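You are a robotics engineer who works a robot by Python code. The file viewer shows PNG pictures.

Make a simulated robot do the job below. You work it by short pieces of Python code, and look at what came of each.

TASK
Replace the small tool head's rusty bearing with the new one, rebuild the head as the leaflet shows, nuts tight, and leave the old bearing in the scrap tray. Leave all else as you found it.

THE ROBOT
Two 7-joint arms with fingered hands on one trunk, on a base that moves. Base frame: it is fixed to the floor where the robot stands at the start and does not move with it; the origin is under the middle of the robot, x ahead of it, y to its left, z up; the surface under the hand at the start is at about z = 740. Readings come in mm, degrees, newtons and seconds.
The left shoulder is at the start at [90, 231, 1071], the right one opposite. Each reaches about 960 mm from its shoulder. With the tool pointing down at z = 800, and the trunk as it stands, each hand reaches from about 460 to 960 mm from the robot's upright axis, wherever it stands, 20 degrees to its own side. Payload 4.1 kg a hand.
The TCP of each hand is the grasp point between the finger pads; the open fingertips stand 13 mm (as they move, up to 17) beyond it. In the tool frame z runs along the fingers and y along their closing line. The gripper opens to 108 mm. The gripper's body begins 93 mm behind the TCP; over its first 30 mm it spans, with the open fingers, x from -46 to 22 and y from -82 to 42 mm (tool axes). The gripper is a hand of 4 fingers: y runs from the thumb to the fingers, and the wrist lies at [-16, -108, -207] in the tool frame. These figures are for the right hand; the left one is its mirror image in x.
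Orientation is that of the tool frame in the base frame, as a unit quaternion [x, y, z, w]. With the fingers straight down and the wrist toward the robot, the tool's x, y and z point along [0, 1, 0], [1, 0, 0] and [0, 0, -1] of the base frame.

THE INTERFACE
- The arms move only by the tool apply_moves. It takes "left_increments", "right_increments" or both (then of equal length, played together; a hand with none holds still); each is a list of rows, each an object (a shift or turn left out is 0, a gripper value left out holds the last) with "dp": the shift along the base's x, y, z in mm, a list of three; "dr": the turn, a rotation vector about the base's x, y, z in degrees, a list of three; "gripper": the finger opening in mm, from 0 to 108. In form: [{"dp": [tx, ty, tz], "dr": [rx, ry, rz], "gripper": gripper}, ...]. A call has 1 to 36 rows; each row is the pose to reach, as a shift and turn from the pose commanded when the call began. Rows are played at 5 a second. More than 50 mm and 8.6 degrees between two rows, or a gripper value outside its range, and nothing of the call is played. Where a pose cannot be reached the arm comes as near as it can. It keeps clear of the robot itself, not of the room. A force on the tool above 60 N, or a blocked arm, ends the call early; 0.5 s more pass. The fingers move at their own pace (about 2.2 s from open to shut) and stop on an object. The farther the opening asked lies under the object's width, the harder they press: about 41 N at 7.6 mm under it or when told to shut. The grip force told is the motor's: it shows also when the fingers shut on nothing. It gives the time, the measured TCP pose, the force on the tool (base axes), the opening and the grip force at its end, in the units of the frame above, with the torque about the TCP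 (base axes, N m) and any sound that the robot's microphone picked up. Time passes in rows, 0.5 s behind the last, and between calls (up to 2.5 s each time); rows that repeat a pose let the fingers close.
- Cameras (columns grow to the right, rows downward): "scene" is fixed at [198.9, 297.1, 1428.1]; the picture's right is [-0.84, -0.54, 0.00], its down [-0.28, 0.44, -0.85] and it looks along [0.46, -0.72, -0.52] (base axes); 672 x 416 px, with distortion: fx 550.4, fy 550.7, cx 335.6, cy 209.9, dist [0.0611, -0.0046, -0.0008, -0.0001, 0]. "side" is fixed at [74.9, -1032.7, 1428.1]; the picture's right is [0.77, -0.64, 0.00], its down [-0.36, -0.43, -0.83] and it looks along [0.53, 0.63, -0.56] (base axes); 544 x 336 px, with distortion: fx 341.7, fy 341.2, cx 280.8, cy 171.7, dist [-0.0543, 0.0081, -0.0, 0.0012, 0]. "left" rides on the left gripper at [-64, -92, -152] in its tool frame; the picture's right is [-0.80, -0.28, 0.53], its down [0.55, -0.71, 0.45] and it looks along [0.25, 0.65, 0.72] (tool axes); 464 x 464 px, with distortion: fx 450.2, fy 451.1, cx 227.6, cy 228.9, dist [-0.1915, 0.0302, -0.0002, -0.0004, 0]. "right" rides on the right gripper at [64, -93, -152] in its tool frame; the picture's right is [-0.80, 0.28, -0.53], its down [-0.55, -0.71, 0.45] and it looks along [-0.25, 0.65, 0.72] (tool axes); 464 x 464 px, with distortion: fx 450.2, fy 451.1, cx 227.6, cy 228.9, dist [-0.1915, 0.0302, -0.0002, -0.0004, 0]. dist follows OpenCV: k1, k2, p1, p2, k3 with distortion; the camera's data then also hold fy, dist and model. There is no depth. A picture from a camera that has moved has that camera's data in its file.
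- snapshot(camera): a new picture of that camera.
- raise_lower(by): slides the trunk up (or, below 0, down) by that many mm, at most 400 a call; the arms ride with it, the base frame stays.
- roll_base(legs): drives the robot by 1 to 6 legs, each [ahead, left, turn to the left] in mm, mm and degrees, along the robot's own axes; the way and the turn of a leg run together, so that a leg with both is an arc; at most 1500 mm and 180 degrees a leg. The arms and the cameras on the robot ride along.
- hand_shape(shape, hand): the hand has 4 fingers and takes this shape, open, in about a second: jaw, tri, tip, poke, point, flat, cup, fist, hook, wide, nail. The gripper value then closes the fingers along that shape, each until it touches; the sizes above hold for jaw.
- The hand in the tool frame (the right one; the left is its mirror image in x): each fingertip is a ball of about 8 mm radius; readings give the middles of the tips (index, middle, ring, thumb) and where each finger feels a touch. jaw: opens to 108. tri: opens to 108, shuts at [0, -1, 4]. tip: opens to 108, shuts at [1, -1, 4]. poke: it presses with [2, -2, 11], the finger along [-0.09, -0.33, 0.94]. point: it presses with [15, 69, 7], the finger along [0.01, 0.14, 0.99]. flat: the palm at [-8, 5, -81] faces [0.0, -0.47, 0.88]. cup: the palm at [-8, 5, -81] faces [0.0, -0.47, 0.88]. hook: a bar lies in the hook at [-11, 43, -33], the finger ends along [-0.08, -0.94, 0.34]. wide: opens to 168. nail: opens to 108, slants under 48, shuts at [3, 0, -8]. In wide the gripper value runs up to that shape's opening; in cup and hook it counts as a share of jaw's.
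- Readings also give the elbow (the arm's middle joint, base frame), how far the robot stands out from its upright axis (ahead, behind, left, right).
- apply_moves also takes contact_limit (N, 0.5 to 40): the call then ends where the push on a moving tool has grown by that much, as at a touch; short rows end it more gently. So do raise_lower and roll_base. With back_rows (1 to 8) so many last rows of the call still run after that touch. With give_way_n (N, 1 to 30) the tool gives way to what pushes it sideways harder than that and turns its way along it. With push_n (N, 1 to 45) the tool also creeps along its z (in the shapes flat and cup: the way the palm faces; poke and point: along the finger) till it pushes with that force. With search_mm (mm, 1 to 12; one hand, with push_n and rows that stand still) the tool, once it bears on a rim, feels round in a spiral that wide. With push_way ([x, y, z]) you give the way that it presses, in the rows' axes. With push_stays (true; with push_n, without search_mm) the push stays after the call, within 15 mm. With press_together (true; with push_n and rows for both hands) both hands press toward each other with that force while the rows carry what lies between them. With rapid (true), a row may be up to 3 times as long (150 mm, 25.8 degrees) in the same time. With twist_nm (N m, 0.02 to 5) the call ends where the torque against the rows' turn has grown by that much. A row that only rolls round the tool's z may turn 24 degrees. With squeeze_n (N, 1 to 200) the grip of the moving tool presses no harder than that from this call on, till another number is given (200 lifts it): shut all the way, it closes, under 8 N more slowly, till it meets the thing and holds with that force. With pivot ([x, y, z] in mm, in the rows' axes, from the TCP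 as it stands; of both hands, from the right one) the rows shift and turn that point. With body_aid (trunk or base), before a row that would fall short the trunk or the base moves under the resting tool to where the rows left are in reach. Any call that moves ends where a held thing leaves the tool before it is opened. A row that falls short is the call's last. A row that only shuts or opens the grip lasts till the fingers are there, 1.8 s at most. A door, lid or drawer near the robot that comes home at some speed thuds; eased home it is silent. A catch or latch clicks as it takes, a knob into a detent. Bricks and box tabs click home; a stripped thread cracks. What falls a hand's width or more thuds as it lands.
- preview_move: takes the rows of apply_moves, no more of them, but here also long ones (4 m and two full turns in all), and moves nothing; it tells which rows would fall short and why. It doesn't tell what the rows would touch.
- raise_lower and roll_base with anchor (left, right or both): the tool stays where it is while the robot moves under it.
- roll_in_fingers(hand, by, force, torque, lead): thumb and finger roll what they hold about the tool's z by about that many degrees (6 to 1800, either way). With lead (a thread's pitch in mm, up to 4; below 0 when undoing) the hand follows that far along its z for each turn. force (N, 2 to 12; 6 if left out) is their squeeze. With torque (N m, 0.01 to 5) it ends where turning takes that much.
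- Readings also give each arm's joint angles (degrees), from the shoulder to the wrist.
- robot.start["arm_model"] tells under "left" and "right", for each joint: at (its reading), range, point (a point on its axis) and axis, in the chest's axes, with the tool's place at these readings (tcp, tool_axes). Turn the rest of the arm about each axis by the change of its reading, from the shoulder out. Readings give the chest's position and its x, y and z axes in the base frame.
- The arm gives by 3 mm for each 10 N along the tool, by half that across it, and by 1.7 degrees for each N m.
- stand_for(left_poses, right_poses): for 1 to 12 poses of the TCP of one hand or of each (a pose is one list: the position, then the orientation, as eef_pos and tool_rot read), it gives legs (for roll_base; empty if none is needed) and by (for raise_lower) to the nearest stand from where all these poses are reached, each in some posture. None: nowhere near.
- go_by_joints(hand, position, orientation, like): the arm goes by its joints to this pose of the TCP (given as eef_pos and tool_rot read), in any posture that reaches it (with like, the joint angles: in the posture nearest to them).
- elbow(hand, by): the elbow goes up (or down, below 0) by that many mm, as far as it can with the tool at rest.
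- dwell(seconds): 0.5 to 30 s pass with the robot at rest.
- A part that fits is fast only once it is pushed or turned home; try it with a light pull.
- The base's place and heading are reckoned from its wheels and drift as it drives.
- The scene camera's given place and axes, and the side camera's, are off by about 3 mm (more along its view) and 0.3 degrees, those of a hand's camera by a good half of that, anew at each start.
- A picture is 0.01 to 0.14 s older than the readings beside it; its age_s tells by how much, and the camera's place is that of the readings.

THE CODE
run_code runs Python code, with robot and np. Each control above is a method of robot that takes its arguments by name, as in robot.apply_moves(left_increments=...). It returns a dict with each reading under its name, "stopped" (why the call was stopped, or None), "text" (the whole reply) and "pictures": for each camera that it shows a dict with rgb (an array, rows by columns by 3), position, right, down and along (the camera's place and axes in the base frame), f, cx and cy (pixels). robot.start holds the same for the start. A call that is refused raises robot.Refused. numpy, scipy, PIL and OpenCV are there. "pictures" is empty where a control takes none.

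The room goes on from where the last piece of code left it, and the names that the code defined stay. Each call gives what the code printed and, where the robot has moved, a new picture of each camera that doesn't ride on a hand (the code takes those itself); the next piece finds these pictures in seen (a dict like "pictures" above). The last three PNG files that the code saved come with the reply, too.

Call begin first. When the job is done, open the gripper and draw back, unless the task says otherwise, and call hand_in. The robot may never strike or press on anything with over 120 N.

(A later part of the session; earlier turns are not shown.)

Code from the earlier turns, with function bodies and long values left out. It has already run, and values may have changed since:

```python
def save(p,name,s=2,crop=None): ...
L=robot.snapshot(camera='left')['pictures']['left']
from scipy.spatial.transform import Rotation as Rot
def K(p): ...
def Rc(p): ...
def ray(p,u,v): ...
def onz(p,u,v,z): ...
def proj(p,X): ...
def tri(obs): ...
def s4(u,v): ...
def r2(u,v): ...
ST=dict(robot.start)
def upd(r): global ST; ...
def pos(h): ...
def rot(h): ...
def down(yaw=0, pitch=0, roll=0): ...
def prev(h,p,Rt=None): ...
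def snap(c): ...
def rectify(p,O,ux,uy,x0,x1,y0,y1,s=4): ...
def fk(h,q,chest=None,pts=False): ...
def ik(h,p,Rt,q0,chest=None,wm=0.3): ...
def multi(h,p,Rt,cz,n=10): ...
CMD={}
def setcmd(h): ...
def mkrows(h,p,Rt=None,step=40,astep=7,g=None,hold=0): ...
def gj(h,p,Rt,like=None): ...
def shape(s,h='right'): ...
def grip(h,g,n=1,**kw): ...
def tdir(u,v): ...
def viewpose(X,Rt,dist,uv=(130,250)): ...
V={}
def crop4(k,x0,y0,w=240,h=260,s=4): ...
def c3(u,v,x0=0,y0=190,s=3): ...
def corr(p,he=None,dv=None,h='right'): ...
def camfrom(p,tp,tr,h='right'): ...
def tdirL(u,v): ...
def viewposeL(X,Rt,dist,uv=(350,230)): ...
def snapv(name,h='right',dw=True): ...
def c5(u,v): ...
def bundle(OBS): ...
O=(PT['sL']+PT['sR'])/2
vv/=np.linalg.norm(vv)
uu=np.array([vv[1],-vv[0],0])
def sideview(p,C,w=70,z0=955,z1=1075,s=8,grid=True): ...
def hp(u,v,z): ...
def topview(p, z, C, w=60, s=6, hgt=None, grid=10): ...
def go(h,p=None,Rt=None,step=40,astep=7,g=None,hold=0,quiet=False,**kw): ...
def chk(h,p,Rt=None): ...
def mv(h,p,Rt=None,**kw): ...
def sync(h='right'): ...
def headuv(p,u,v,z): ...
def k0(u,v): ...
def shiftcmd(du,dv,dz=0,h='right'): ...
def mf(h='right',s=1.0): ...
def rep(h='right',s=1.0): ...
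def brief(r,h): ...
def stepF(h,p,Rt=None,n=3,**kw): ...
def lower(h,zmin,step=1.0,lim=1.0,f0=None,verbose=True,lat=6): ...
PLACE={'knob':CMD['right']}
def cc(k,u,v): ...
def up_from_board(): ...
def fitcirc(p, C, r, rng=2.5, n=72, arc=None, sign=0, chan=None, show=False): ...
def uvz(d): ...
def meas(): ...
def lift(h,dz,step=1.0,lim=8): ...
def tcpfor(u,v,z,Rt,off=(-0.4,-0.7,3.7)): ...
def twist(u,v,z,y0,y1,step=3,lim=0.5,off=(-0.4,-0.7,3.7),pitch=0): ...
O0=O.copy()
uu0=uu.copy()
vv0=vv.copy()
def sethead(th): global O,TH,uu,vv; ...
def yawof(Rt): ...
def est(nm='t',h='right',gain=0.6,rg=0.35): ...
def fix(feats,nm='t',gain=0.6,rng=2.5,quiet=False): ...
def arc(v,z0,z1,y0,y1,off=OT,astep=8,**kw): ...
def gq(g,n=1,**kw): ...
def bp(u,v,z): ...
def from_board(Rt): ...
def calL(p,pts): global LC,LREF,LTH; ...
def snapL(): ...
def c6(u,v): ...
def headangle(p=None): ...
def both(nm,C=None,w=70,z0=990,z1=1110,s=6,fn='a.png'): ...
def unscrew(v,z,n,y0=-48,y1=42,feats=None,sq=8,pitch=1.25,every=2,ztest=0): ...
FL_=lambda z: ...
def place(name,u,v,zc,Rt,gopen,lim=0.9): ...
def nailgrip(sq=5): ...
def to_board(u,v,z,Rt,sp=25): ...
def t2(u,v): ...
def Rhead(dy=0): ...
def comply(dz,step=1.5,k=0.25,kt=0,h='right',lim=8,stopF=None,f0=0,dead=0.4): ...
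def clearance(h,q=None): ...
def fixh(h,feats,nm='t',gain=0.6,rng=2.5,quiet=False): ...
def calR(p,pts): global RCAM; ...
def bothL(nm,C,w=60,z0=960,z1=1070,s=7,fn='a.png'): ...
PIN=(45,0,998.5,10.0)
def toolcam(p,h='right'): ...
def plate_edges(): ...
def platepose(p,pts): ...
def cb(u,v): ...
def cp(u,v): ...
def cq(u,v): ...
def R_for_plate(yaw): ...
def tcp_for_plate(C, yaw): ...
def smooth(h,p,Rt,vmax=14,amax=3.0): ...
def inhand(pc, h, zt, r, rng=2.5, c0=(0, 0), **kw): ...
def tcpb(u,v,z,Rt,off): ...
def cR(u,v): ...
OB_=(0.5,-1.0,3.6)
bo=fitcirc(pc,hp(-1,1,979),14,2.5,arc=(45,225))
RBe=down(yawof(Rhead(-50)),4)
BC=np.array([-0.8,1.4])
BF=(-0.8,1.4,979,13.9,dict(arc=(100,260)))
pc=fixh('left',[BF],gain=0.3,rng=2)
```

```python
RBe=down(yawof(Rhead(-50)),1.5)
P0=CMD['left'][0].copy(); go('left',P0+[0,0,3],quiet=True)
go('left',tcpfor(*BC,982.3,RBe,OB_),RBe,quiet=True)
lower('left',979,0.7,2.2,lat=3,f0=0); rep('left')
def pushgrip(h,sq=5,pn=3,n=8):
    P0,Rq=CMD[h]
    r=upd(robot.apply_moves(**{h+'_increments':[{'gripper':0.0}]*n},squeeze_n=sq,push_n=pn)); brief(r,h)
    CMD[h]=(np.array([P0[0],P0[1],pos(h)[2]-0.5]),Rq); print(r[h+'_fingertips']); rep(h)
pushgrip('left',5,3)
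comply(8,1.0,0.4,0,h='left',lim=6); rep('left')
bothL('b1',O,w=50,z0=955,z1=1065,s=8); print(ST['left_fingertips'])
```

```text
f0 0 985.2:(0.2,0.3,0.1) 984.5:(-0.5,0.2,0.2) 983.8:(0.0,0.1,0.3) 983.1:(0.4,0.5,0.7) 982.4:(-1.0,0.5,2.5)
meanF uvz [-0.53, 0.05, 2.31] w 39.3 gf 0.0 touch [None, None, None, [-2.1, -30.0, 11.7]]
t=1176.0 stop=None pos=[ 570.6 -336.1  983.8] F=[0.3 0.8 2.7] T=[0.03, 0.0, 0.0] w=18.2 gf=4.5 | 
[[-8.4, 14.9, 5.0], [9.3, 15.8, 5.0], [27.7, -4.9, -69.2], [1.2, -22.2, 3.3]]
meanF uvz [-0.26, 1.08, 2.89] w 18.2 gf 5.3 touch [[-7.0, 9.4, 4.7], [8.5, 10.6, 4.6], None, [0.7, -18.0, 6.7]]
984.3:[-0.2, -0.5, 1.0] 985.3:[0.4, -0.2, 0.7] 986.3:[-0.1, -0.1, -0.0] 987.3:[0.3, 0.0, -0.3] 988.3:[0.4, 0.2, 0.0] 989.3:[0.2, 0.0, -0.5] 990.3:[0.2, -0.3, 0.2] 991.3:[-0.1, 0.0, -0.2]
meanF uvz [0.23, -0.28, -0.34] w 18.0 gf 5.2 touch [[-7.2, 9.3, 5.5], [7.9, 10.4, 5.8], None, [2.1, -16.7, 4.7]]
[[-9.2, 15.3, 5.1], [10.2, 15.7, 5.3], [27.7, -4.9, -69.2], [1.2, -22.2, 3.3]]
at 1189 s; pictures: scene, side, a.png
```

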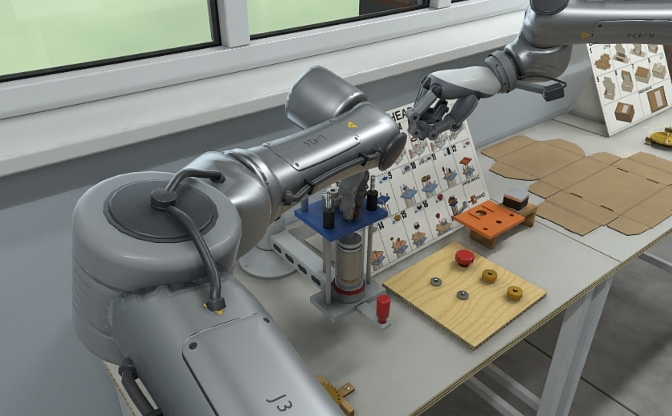

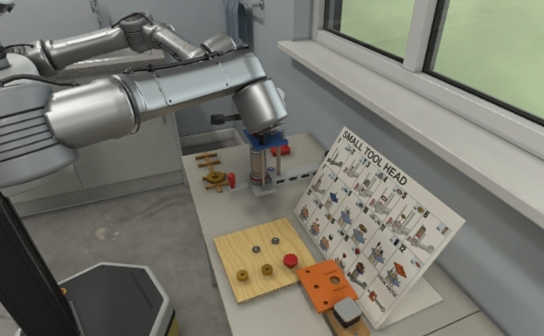

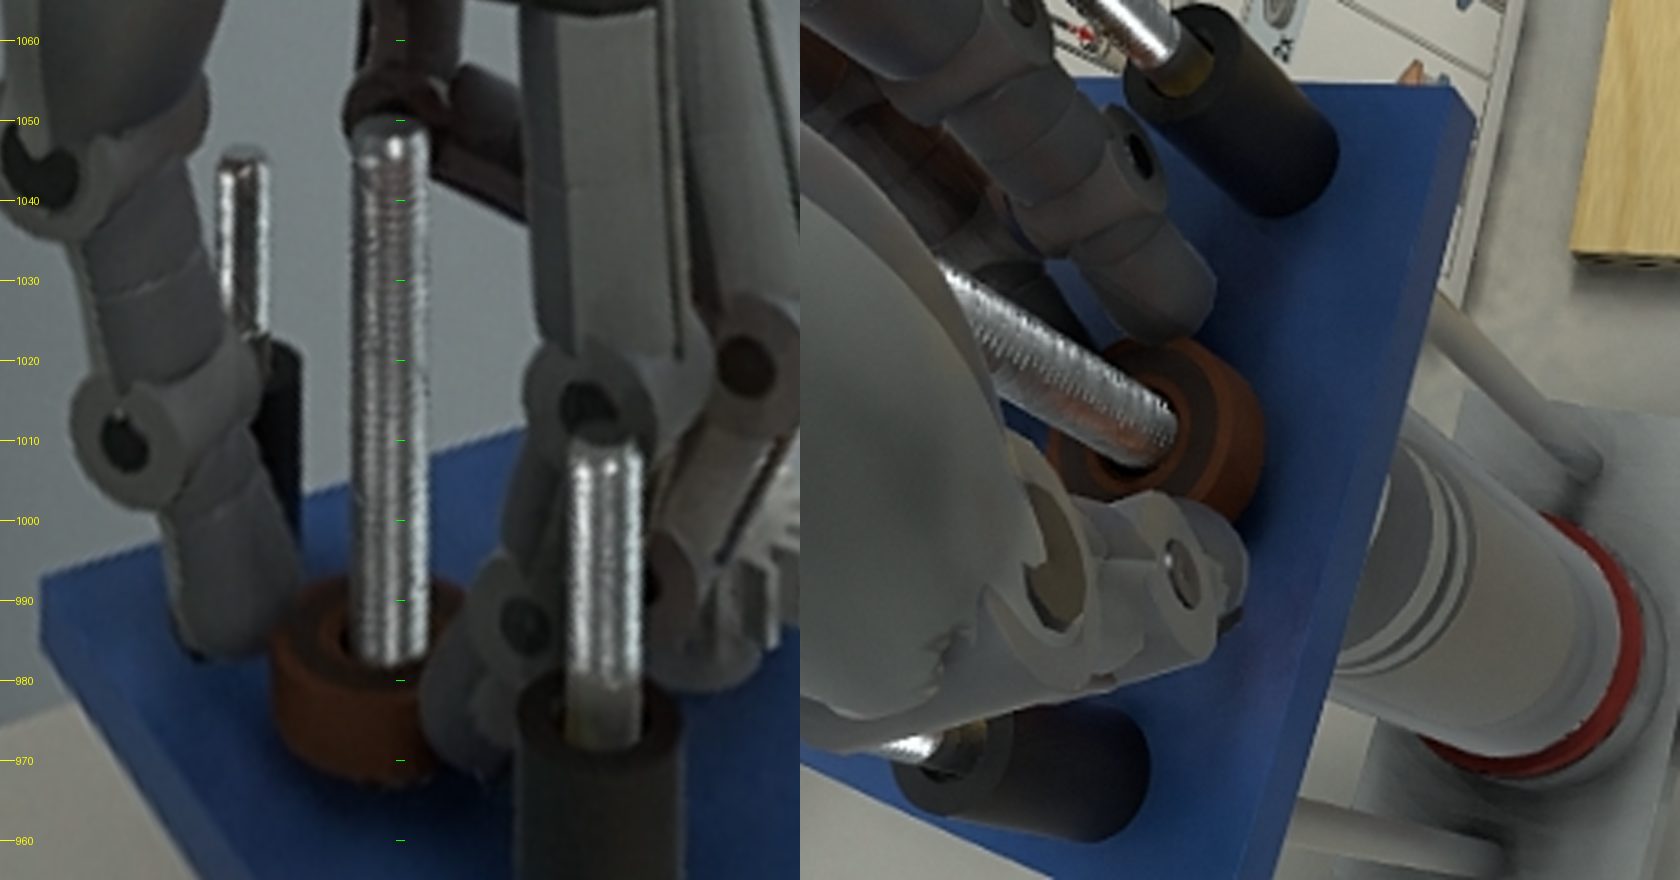

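```python
comply(40,4,0.4,0,h='left',lim=4,dead=0.55); rep('left')
comply(36,4,0.4,0,h='left',lim=4,dead=0.55); rep('left')
bothL('b2',O,w=50,z0=985,z1=1095,s=8); BEAR_TOP=CMD['left']; print(uvz(CMD['left'][0]-tcpfor(*BC,982.3,RBe,OB_)))
```

```text
STOP stopped in row 1 (left hand): the held thing left the tool; the commanded pose is now the measured one
['stopped in row 1 (left hand): the held thing left the tool; the commanded pose is now the measured one']
995.3:[0.0, -0.1, -0.1] 999.3:[-0.1, 0.0, -0.1] 1001.9:[0.1, -0.0, -0.9] 1005.9:[-0.1, 0.2, -0.9] 1009.9:[-0.1, -0.2, -0.6] 1013.9:[-0.3, 0.4, -0.7] 1017.9:[-0.1, 0.2, -0.9] 1021.9:[-0.3, 0.2, -1.0] 1025.9:[-0.6, 0.4, -1.0] 1029.9:[-0.5, 0.4, -2.9] 1031.3:[0.8, 0.5, -3.6]
meanF uvz [0.3, -0.22, -4.04] w 0.0 gf 5.3 touch [[-5.8, 3.4, 4.2], [4.4, 4.4, 4.6], None, [-0.7, -3.2, 4.1]]
1035.3:[0.7, -0.2, -4.7] LIMIT
meanF uvz [0.8, 0.21, -4.44] w 0.0 gf 5.2 touch [[-4.9, 3.0, 4.2], [3.3, 3.9, 5.4], None, [-0.5, -3.5, 4.1]]
[-0.8 -0.5 49.4]
at 1206 s; pictures: scene, side, a.png
```

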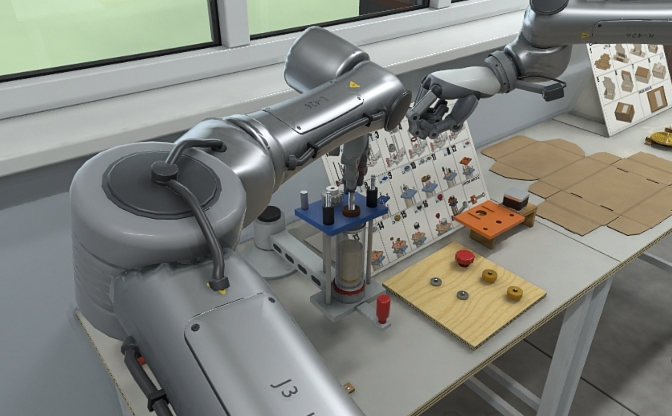

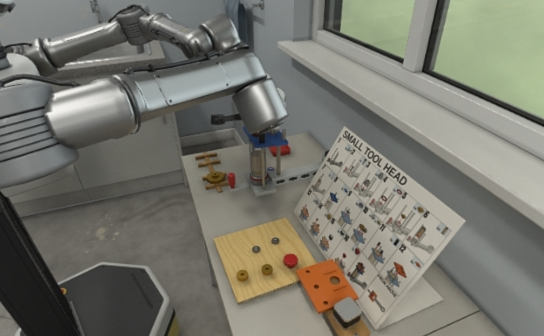

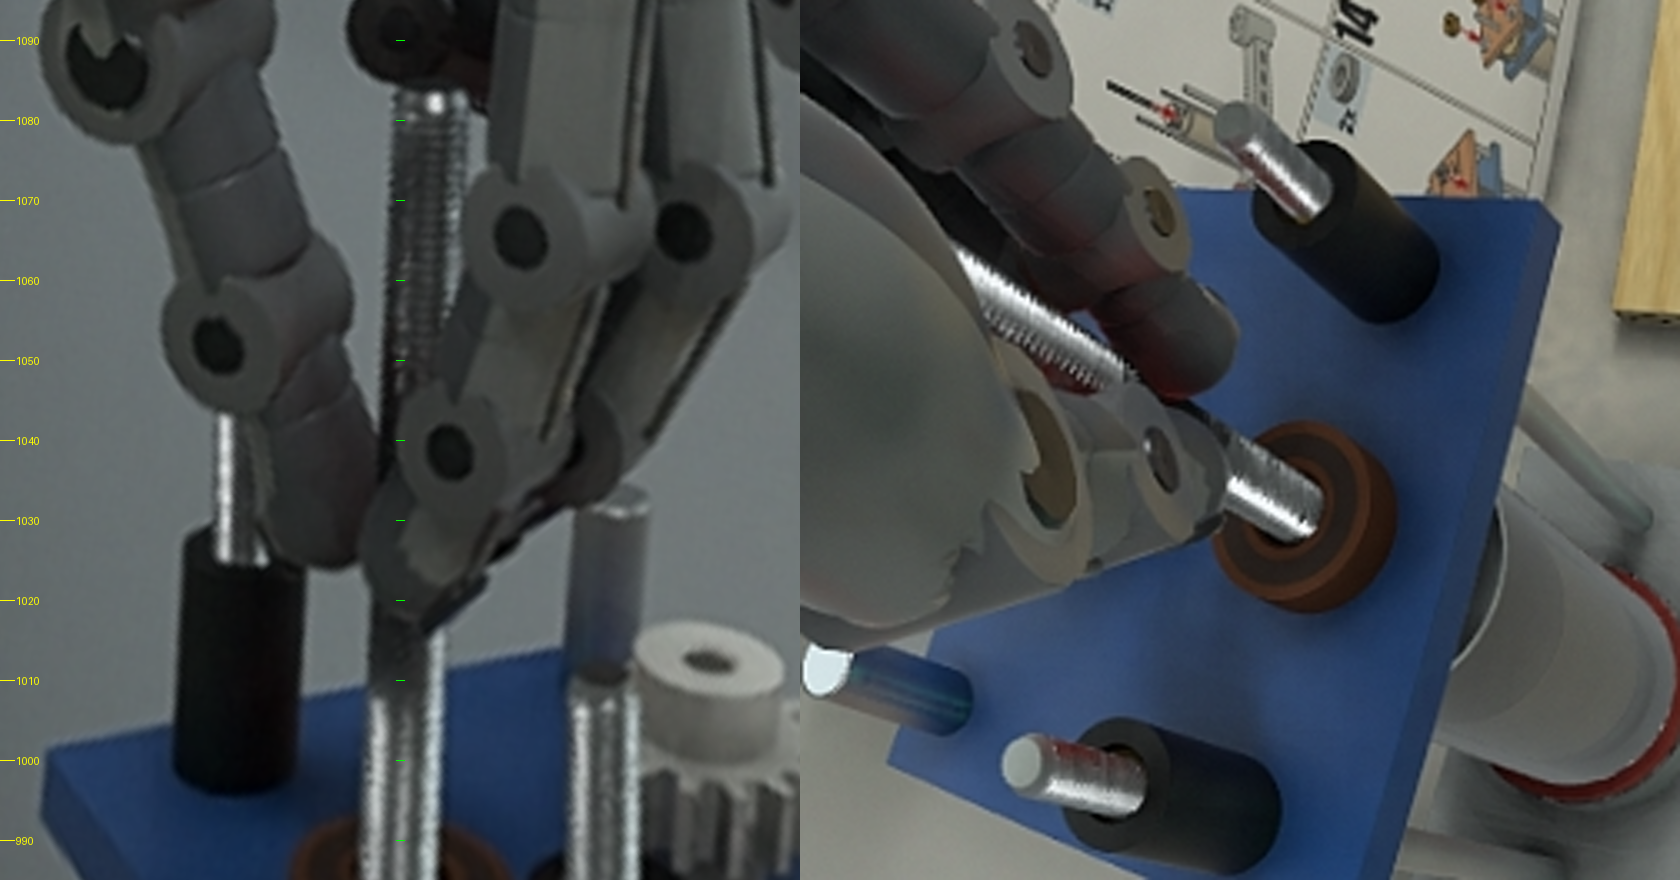

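```python
def stepF(h,p,Rt=None,n=3,**kw):
    rows=mkrows(h,p,Rt,step=50,astep=8); assert len(rows)==1
    r=upd(robot.apply_moves(**{h+'_increments':rows*n},**kw))
    if r['stopped']: CMD[h]=(pos(h),CMD[h][1] if Rt is None else Rt); raise RuntimeError(r['stopped'])
    CMD[h]=(np.array(p,float),CMD[h][1] if Rt is None else Rt)
    ex=[l for l in r['text'].split('\n') if not l.startswith(('time_s','left_','right_','trunk travel','robot x','stands out','chest ','right joints allow','left joints allow'))]
    if ex: print(ex)
    f=mf(h,0.5); return np.array([f@uu,f@vv,f[2]])
comply(-12,1.2,0.3,0,h='left',lim=7,stopF=0.3,f0=0); rep('left')
comply(-30,2.0,0.3,0,h='left',lim=7,stopF=0.25,f0=0); rep('left')
bothL('b3',O,w=70,z0=900,z1=1065,s=6)
```

```text
1034.1:[1.2, -0.1, -4.4] 1032.9:[0.6, 0.1, -4.5] 1031.7:[0.1, 0.5, -3.5] 1030.5:[-0.6, 0.3, -3.0] 1029.3:[-0.6, -0.2, -2.7] 1028.1:[-0.1, 0.2, -1.8] 1026.9:[-0.3, 0.1, -0.9] 1025.7:[0.2, -0.1, -0.7] 1024.5:[-0.0, 0.4, -0.9] 1023.3:[0.3, 0.1, -1.0]
meanF uvz [0.23, -0.09, -0.64] w 0.0 gf 4.8 touch [[-5.3, 2.9, 3.7], [4.3, 2.7, 4.7], None, [0.6, -3.3, 4.5]]
1021.3:[0.0, 0.0, -0.9] 1019.3:[-0.3, 0.2, -0.4] 1017.3:[0.1, 0.1, -0.4] 1015.3:[-0.2, -0.1, -0.5] 1013.3:[-0.2, 0.1, -0.7] 1011.3:[0.1, -0.1, -0.9] 1009.3:[-0.3, -0.2, -0.7] 1007.3:[-0.1, 0.0, -1.4] 1005.3:[-0.2, -0.1, -1.2] 1003.3:[0.4, 0.2, -1.0] 1001.3:[-0.2, 0.1, -1.2] 999.3:[0.3, 0.3, -0.6] 997.3:[0.2, 0.6, 1.9] CONTACT
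meanF uvz [-0.53, 0.64, 2.07] w 0.0 gf 4.7 touch [[-4.4, 2.0, 3.7], [4.0, 3.4, 4.8], None, [0.6, -2.8, 3.8]]
at 1234 s; pictures: scene, side, a.png
```

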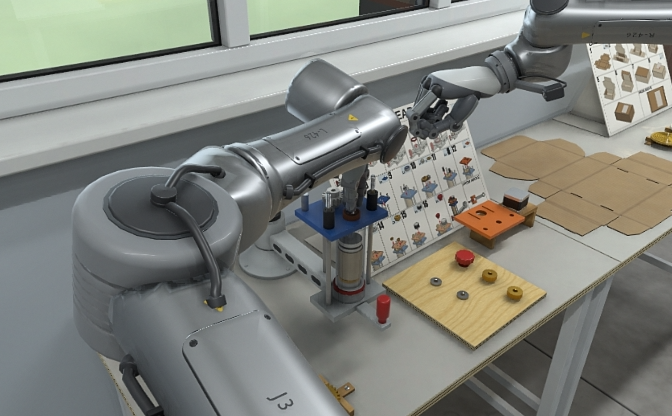

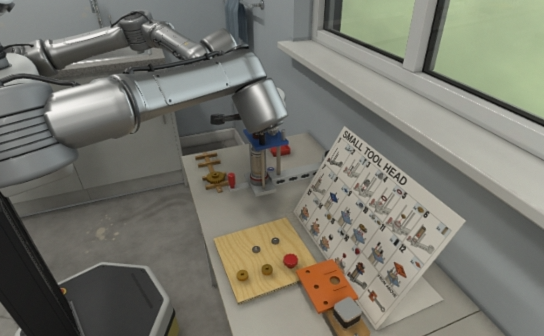

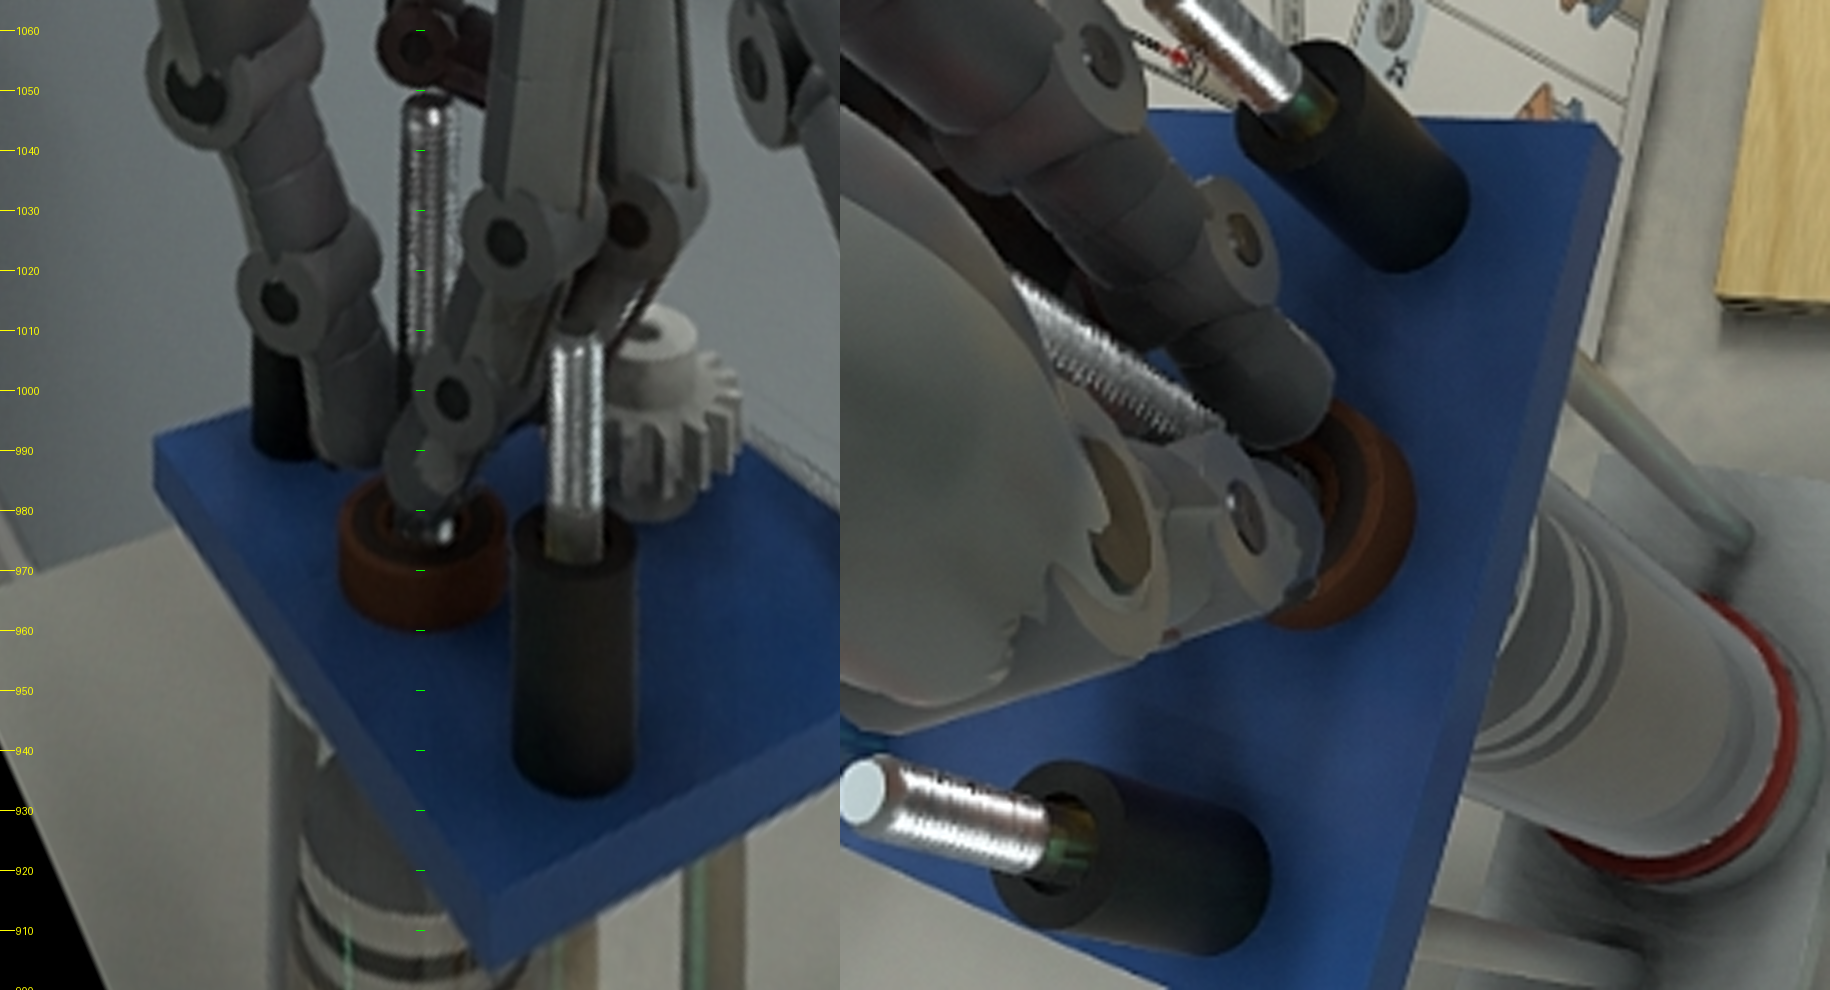

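```python
go('left',CMD['left'][0]+[0,0,0.8],quiet=True)
grip('left',38,2)
go('left',tcpfor(*BC,1075,RBe,OB_),RBe,step=8,quiet=True,contact_limit=2)
b=dict(RCAM); b['rgb']=snap('right')['rgb']
save(np.hstack([sideview(c,O,62,880,1060,5) for c in (RCAM,b)]),'a.png',1)
mv('left',tcpfor(*BC,1100,RBe,OB_),RBe,quiet=True)
shape('nail','left')
RNl=Rhead(-45)*Rot.from_rotvec(np.radians([0,-12,0])); ONl=(-0.7,-0.5,-3)
mv('left',tcpfor(*BC,1070,RNl,ONl),RNl,g=38,hold=4,quiet=True)
pc=fixh('left',[PIN],gain=0.5); bo=fitcirc(pc,hp(0,0,979),14,3,arc=(100,260)); print(bo,ST['left_fingertips'])
save(topview(pc,979,hp(10,0,0),55,7),'b.png',1)
```

```text
grip->38: w=36.6 gf=0.1 F=[-0.2, 0.2, -0.3] tips=[[-8.4, 27.7, 5.1], [8.8, 27.4, 4.2], [27.2, -7.9, -59.9], [2.0, -26.8, 2.5]] {}
nail 99.7 [[-1.1, 60.7, 2.8], [10.3, -4.4, -47.8], [27.2, -7.9, -59.9], [6.9, -61.3, 2.1]] None
fix: readings off [-2.1  1.4  0.2] features [[1.11, -0.84, 10.02, 0.74]]
[-3.6  0.8 12.7  0.5] [[-0.5, 25.3, -7.9], [10.1, -3.7, -51.4], [26.6, -7.3, -59.6], [0.9, -26.6, -8.7]]
at 1244 s; pictures: scene, side, a.png, b.png
```

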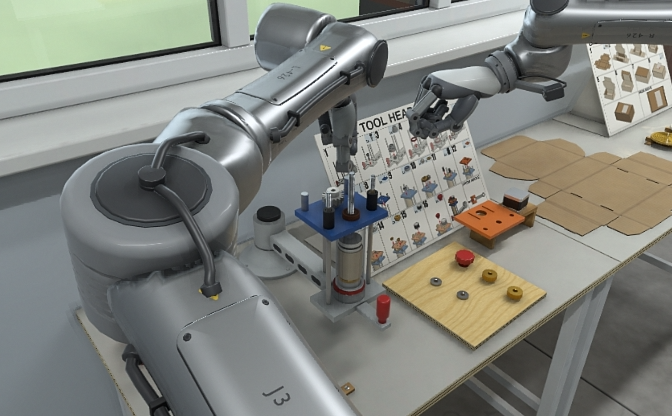

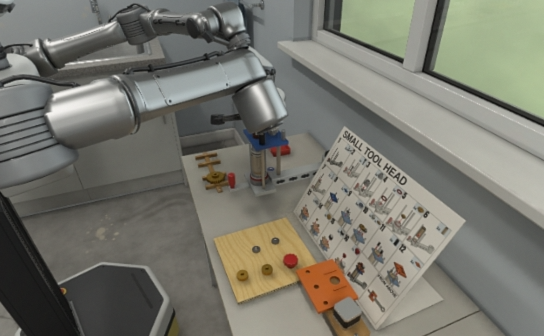

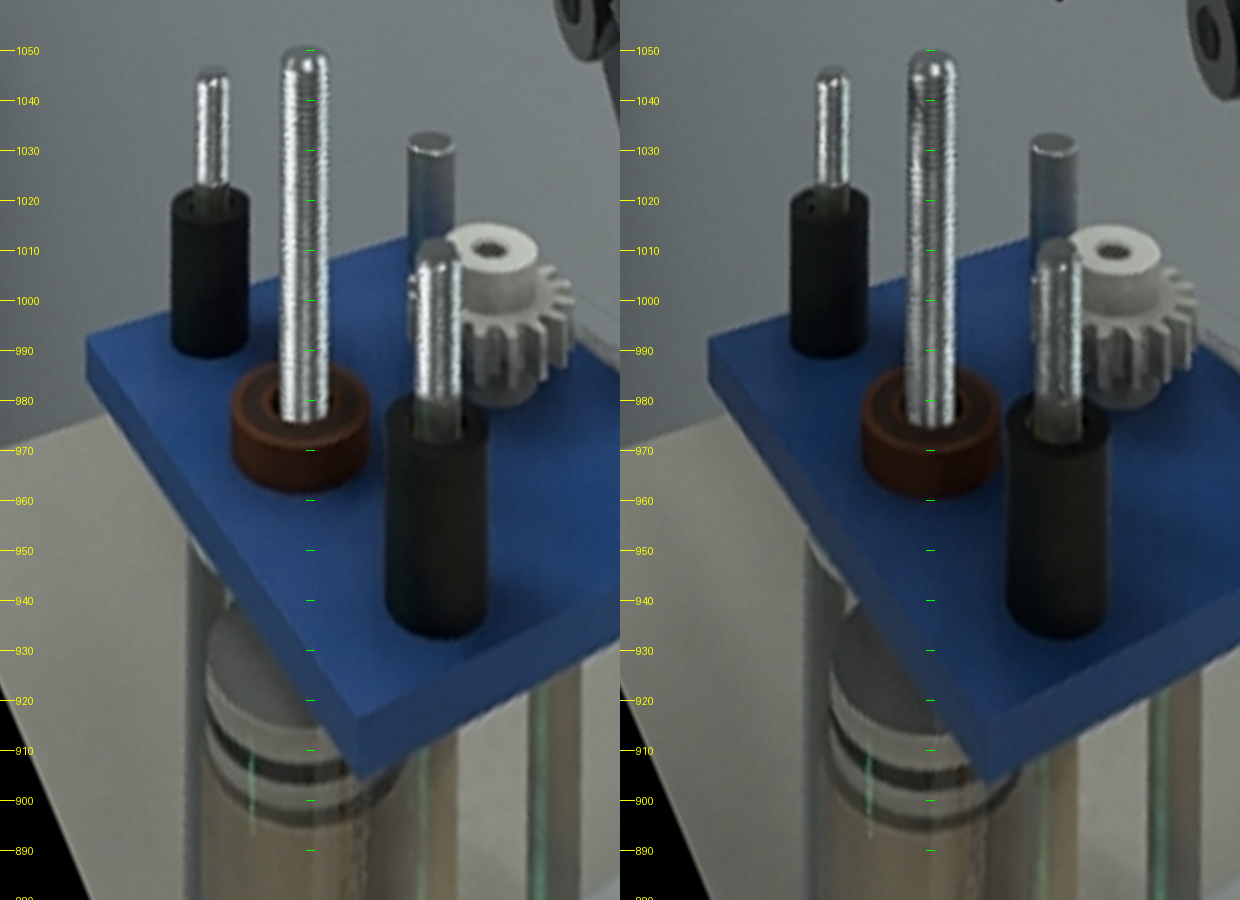

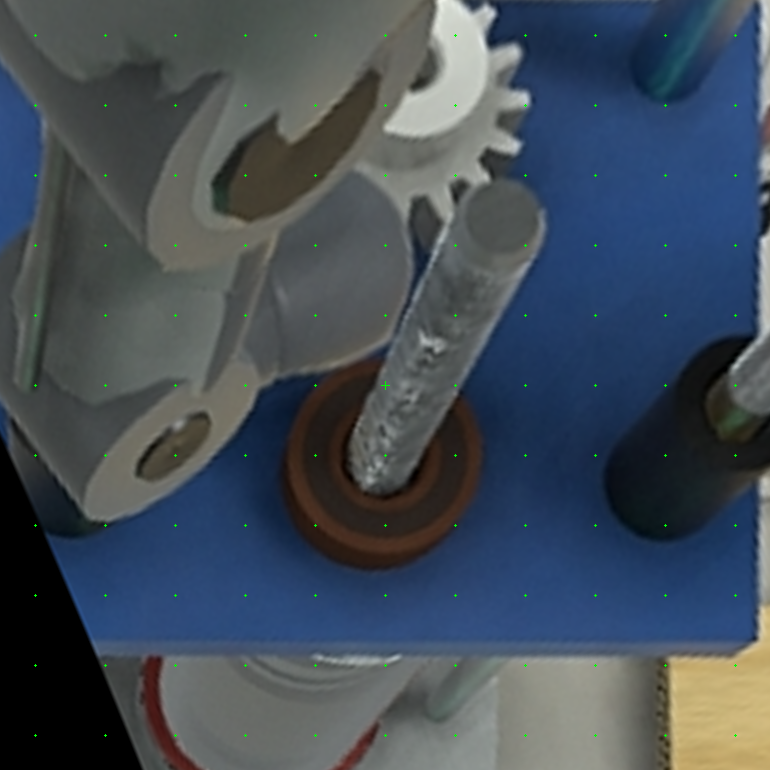

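```python
KW=dict(sign=1,chan=(1,-0.3,-0.7),arc=(70,320))
bo=fitcirc(pc,hp(-0.4,0,979),11.6,1.5,**KW); print(np.round(bo,2).tolist()); BC=bo[:2].copy(); BF=(bo[0],bo[1],979,bo[2],KW)
go('left',tcpfor(*BC,1035,RNl,ONl),RNl,step=7,quiet=True,contact_limit=2)
pc=fixh('left',[BF],gain=0.3,rng=1.8)
go('left',tcpfor(*BC,1003,RNl,ONl),RNl,step=5,quiet=True,contact_limit=1.8)
pc=fixh('left',[BF],gain=0.3,rng=1.8)
go('left',tcpfor(*BC,1001,RNl,ONl),RNl,quiet=True)
lower('left',980,2.5,0.9,lat=1.3)
pc=fixh('left',[BF],gain=0.3,rng=1.8); rep('left')
bothL('b4',O,w=50,z0=955,z1=1065,s=8)
```

```text
[0.01, 0.06, 11.79, 0.97]
fix: readings off [ 2.  -1.4 -0.7] features [[-1.07, 0.76, 11.83, 0.93]]
fix: readings off [-0.2  0.1 -0.1] features [[0.2, -0.15, 11.76, 0.83]]
f0 0.16 995.4:(-0.5,-0.3,0.3) 992.9:(0.3,0.4,0.2) 990.4:(0.3,0.2,-0.0) 987.9:(-0.0,-0.3,0.2) 985.4:(-0.1,-0.1,-0.4) 982.9:(0.3,-0.0,-0.2) 980.4:(-0.2,-0.4,0.3) 980.0:(0.0,-0.5,0.1)
fix: readings off [ 0.2 -0.1  0.6] features [[0.4, 0.31, 11.76, 0.96]]
meanF uvz [0.34, -0.11, 0.07] w 39.5 gf 0.0 touch None
at 1261 s; pictures: scene, side, a.png
```

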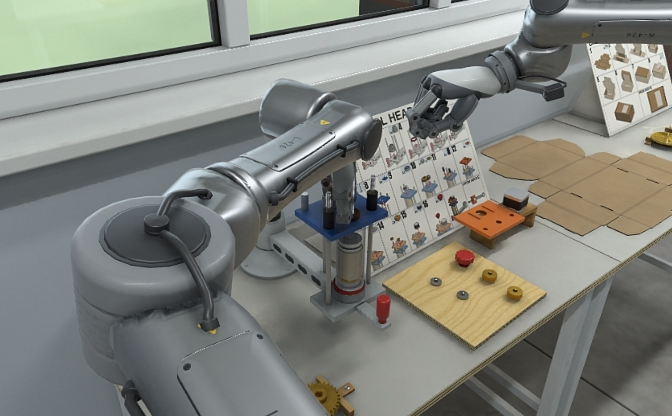

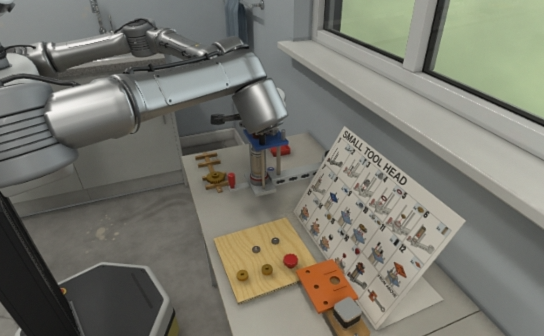

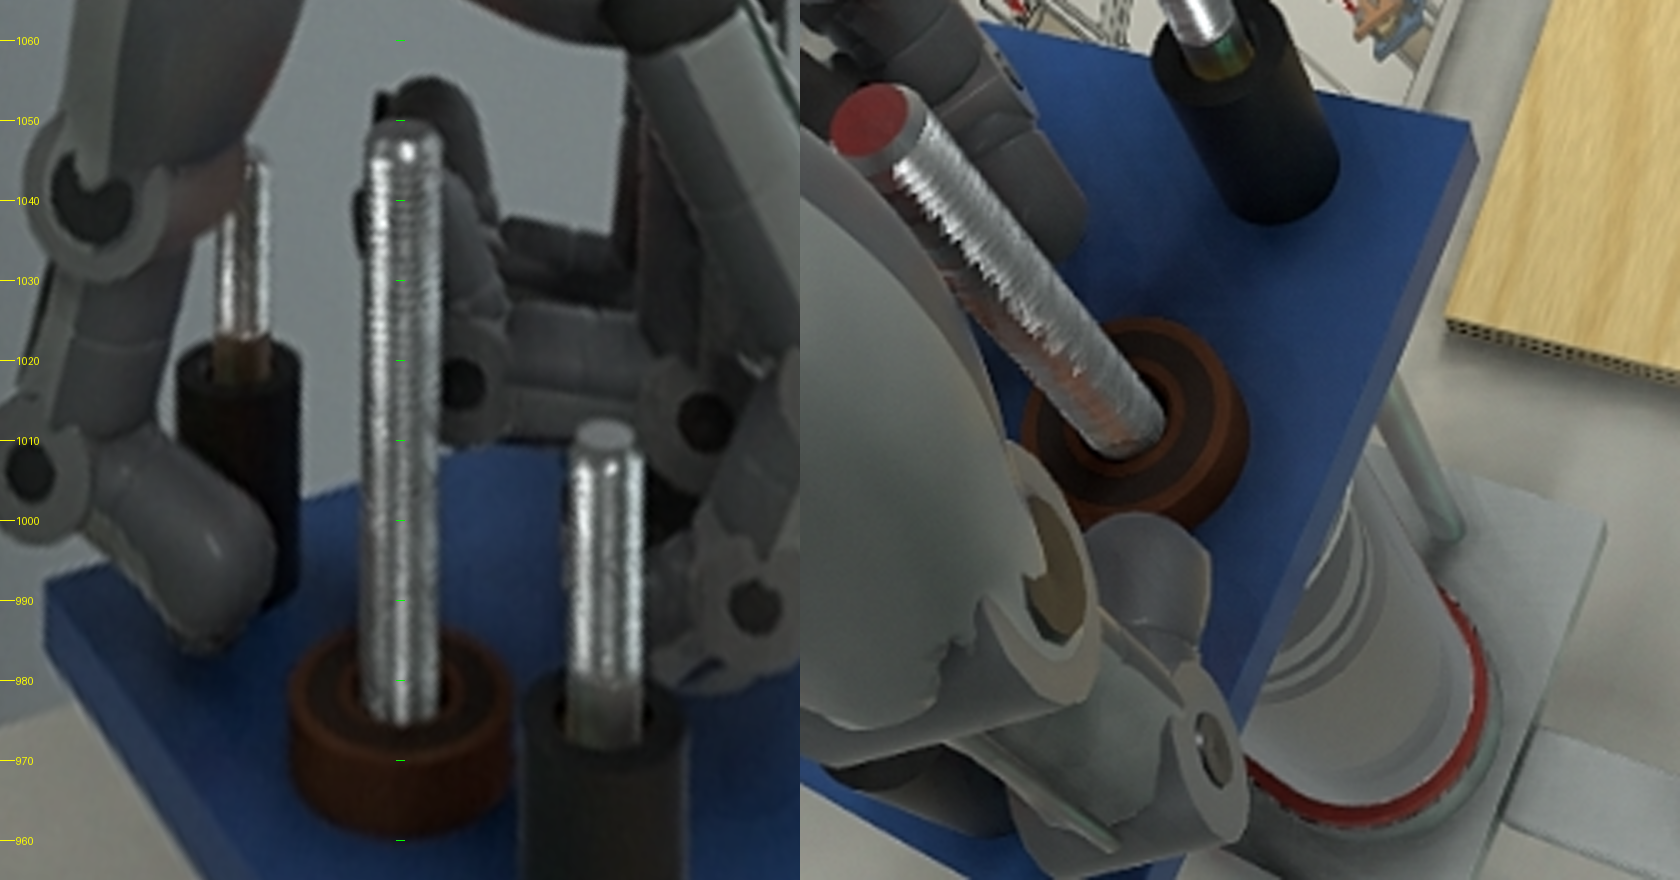

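```python
go('left',tcpfor(*BC,980,RNl,ONl),RNl,quiet=True)
lower('left',967,1.0,2.0,lat=3,f0=0); rep('left')
def pushgrip(h,sq=5,pn=3,n=8,g=0.0):
    P0,Rq=CMD[h]
    r=upd(robot.apply_moves(**{h+'_increments':[{'gripper':float(g)}]*n},squeeze_n=sq,push_n=pn,push_way=[0,0,-1])); brief(r,h)
    CMD[h]=(np.array([P0[0],P0[1],pos(h)[2]-0.5]),Rq); print(r[h+'_fingertips']); rep(h)
pushgrip('left',5,3,g=12)
comply(7,1.0,0.5,0,h='left',lim=6); rep('left')
for i in range(3): rep('left',4)
bothL('b5',O,w=50,z0=955,z1=1065,s=8); print(ST['left_fingertips'])
```

```text
f0 0 975.9:(0.0,0.1,1.7) 974.9:(-0.9,-0.4,2.8)
meanF uvz [0.04, -0.63, 2.7] w 39.5 gf 0.0 touch [None, [17.1, 31.9, -26.0], [33.6, 26.7, -29.1], None]
t=1267.8 stop=None pos=[ 571.2 -336.7  976.3] F=[-0.2 -0.7  1.1] T=[-0.01, -0.05, 0.0] w=21.4 gf=3.0 | 
[[-2.3, 16.6, -8.6], [9.7, -3.3, -61.0], [26.5, -5.7, -68.5], [1.1, -19.1, -8.4]]
meanF uvz [-0.43, -0.19, 1.31] w 21.2 gf 2.9 touch [[-1.2, 13.1, -2.0], None, None, [1.3, -13.2, -1.2]]
976.8:[-0.4, 0.6, 0.8] 977.8:[-0.1, 0.6, -0.1] 978.8:[-0.1, 0.3, -0.4] 979.8:[0.1, 0.1, -0.5] 980.8:[-0.2, -0.2, -0.4] 981.8:[-0.3, 0.9, -0.5] 982.8:[-0.3, 0.4, -0.1]
meanF uvz [-0.25, 0.27, -0.59] w 18.6 gf 3.1 touch [[0.1, 14.2, -0.4], None, None, [1.0, -12.5, -1.0]]
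meanF uvz [-0.18, 0.17, -0.25] w 18.7 gf 2.8 touch [[0.1, 13.5, -0.6], None, None, [1.6, -13.1, -1.9]]
meanF uvz [-0.16, 0.24, -0.28] w 18.7 gf 3.0 touch [[0.7, 13.4, -0.3], None, None, [0.1, -13.4, -0.4]]
meanF uvz [-0.04, 0.02, -0.31] w 18.7 gf 3.4 touch [[-0.1, 13.7, -0.3], None, None, [1.4, -12.1, -0.2]]
[[-2.3, 18.1, -7.6], [9.7, -4.6, -57.2], [26.7, -6.2, -66.7], [-1.6, -18.0, -8.1]]
at 1290 s; pictures: scene, side, a.png
```

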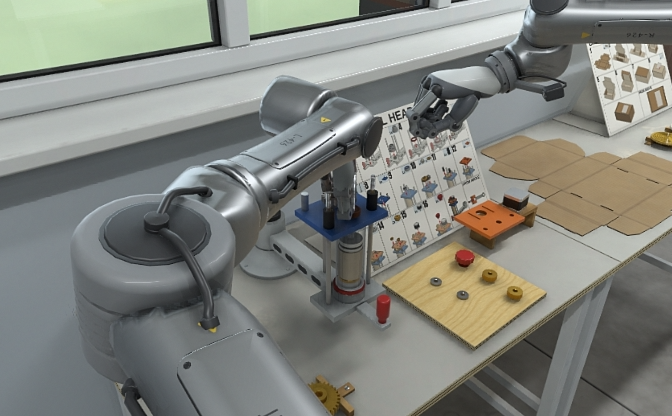

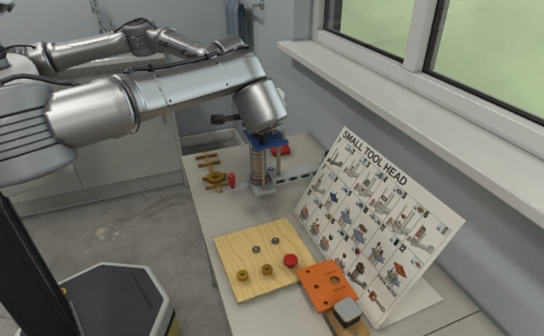

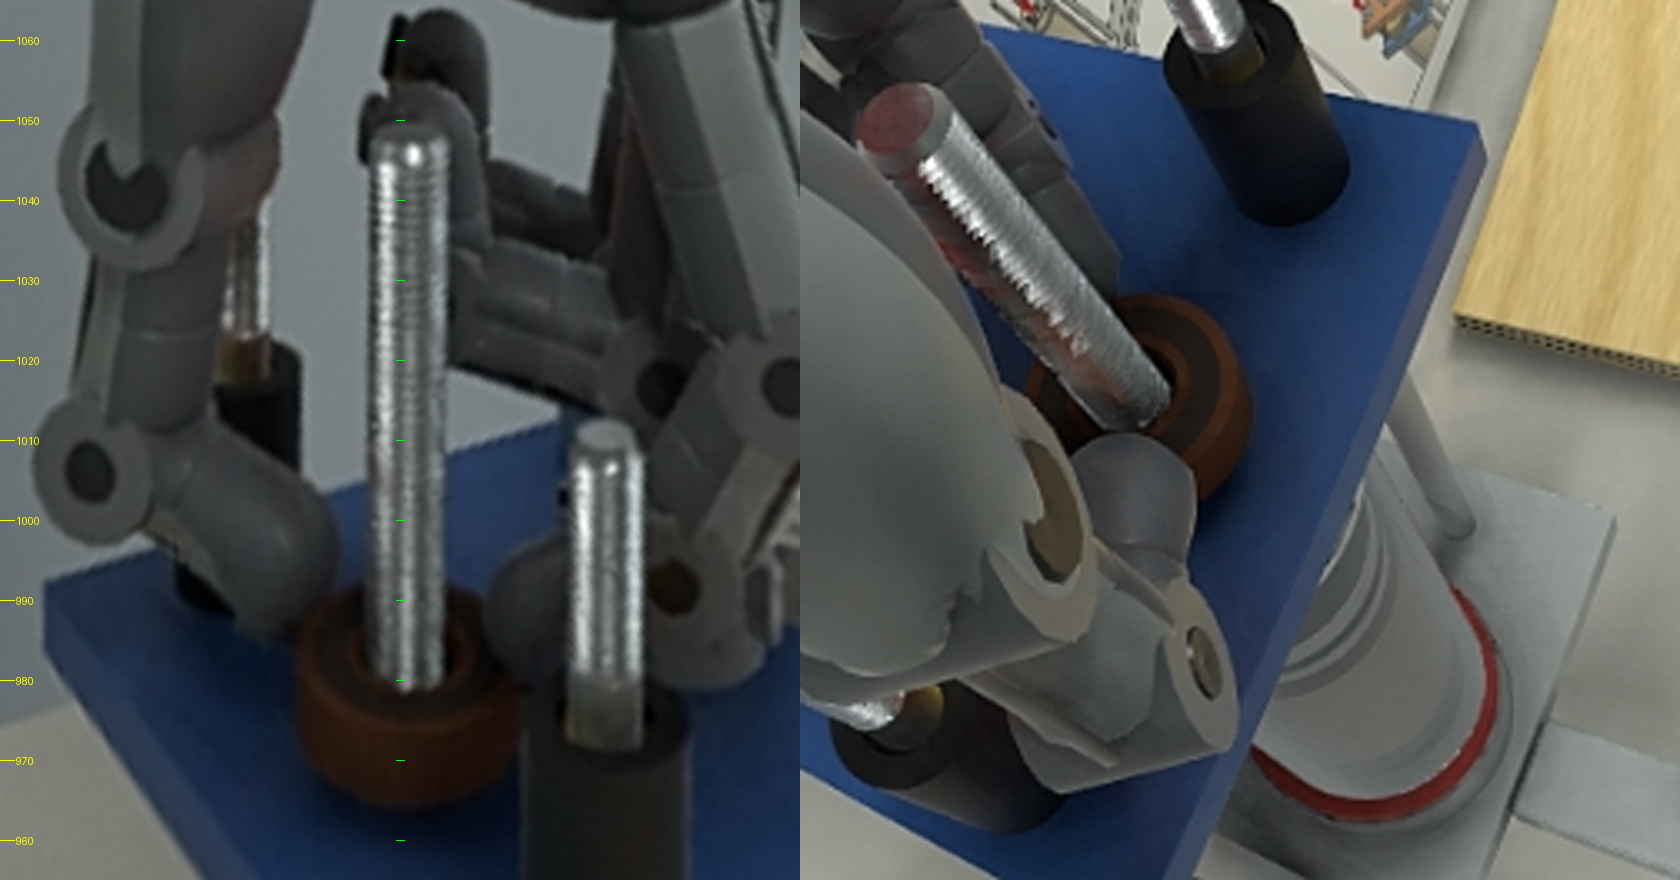

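```python
comply(30,3,0.6,0,h='left',lim=3,dead=0.45); rep('left'); snapv('t0','left')
r=upd(robot.apply_moves(left_increments=[{'dp':[0,0,z]} for z in (8,0,8,0,10,0)])); brief(r,'left'); rep('left'); snapv('t1','left')
save(np.hstack([V[k]['rgb'][250:380,200:330] for k in ('b5','t0','t1')]),'a.png',4)
```

```text
985.8:[0.3, 0.4, -0.5] 988.8:[0.1, -0.2, -0.5] 991.8:[-0.6, 0.0, -0.0] 994.8:[-0.3, 0.0, -0.2] 997.8:[-0.4, 0.1, -0.6] 1000.8:[0.3, 0.2, -0.1] 1003.8:[0.2, -0.2, -0.3] 1006.8:[-0.0, -0.1, -0.2] 1009.8:[0.2, -0.3, -0.3] 1012.8:[0.4, -0.1, -0.1]
meanF uvz [-0.23, -0.04, -0.39] w 18.7 gf 2.9 touch [[-0.5, 14.2, 0.3], None, None, [1.2, -13.5, -0.8]]
t=1304.7 stop=None pos=[ 570.1 -334.7 1013.3] F=[ 0.   0.3 -0.2] T=[-0.02, 0.0, -0.02] w=18.7 gf=3.0 | 
meanF uvz [-0.12, -0.07, -0.17] w 18.7 gf 2.7 touch [[-0.3, 13.6, -0.3], None, None, [1.1, -13.0, -1.3]]
at 1306 s; pictures: scene, side, a.png
```

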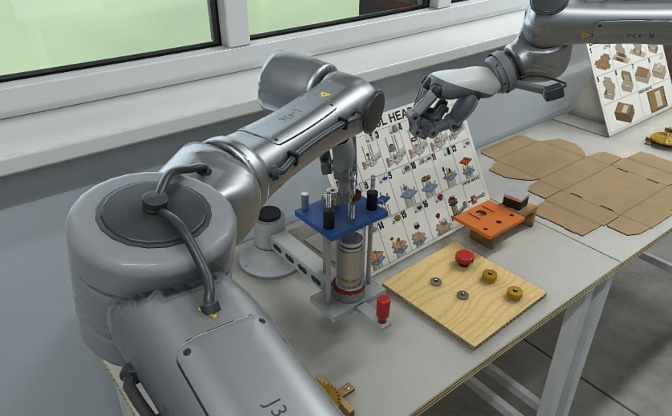

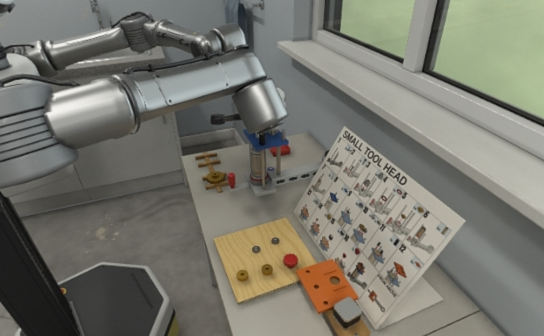

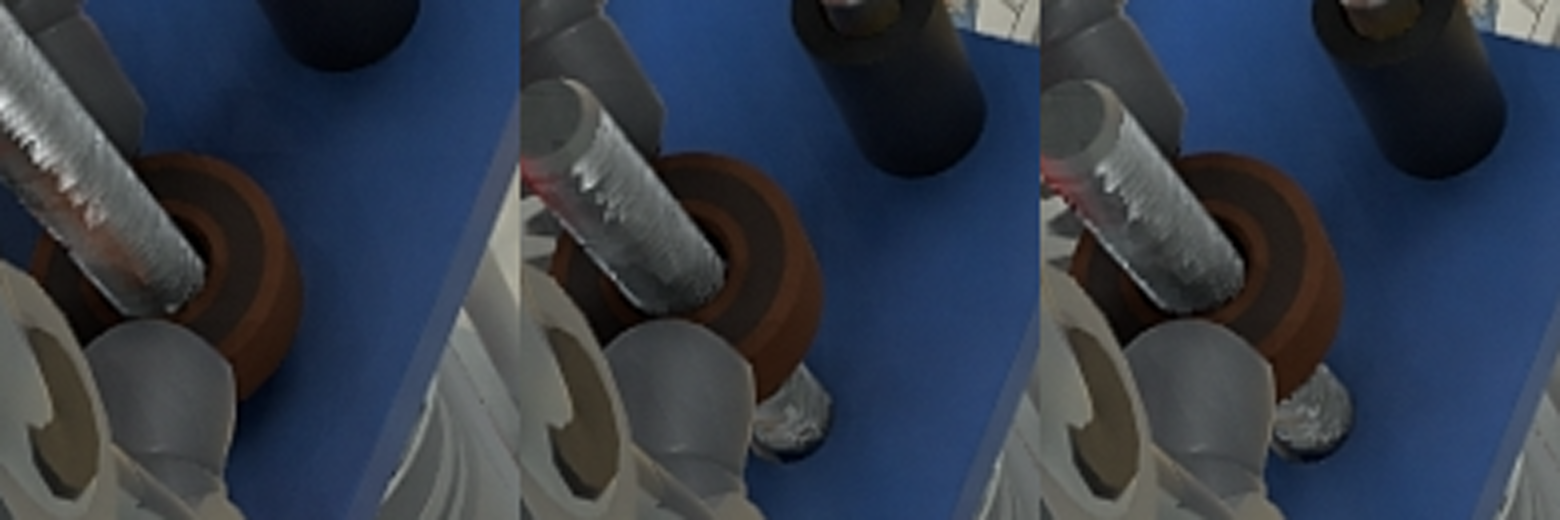

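```python
h27=corr(V['h27']); cs=[]
for a,b,c in (((726,447),(72,130),(138,354)),((716,366),(119,131),(125,331)),((852,324),(132,188),(182,309)),((873,410),(83,188),(196,331))):
    X,e=tri([(L,*t2(*a)),(h27,*b)]); cs.append(X); d=X-O0; print(X,e,round(d@uu0),round(d@vv0))
TYC=np.mean(cs,0); print(TYC,(TYC-O0)@uu0,(TYC-O0)@vv0)
for yaw in (-18.5,-40,-60):
  for z in (775,):
    Rt=down(yaw)*Rot.from_rotvec(np.radians([0,-12,0]))
    for cz in (1104,1020):
        q,e,m=ik('left',np.array([TYC[0],TYC[1],z]),Rt,ST['left_joint angles'],[4,-1,cz],wm=1); print(yaw,cz,np.round(q),round(e,1),round(m))
print(ST['chest position'])
```

```text
[800.5 -70.8 763.7] [1.6, 1.6] 134 323
[864.8 -96.6 765.1] [2.2, 2.2] 203 319
[ 829.6 -186.7  762. ] [0.2, 0.2] 199 223
[ 762.7 -160.   764.3] [1.5, 1.5] 127 227
[ 814.4 -128.5  763.8] 165.6607857562975 273.13992576918633
-18.5 1104 [ 77.   7. -75.  45.  63. -43.  46.] 0.0 30
-18.5 1020 [ 83.  12. -72.  53.  65. -51.  49.] 0.0 35
-40 1104 [ 82.  -1. -64.  21.  91. -46.  -7.] 6.8 19
-40 1020 [ 85.   6. -62.  33.  86. -52.   3.] 0.0 29
-60 1104 [ 81.  -0. -51.  21.  91. -55. -31.] 35.8 19
-60 1020 [ 87.   1. -49.  21.  91. -61. -29.] 25.9 19
[3.7, -4.0, 1109.4]
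at 1306 s; pictures: none, as the robot has not moved
```

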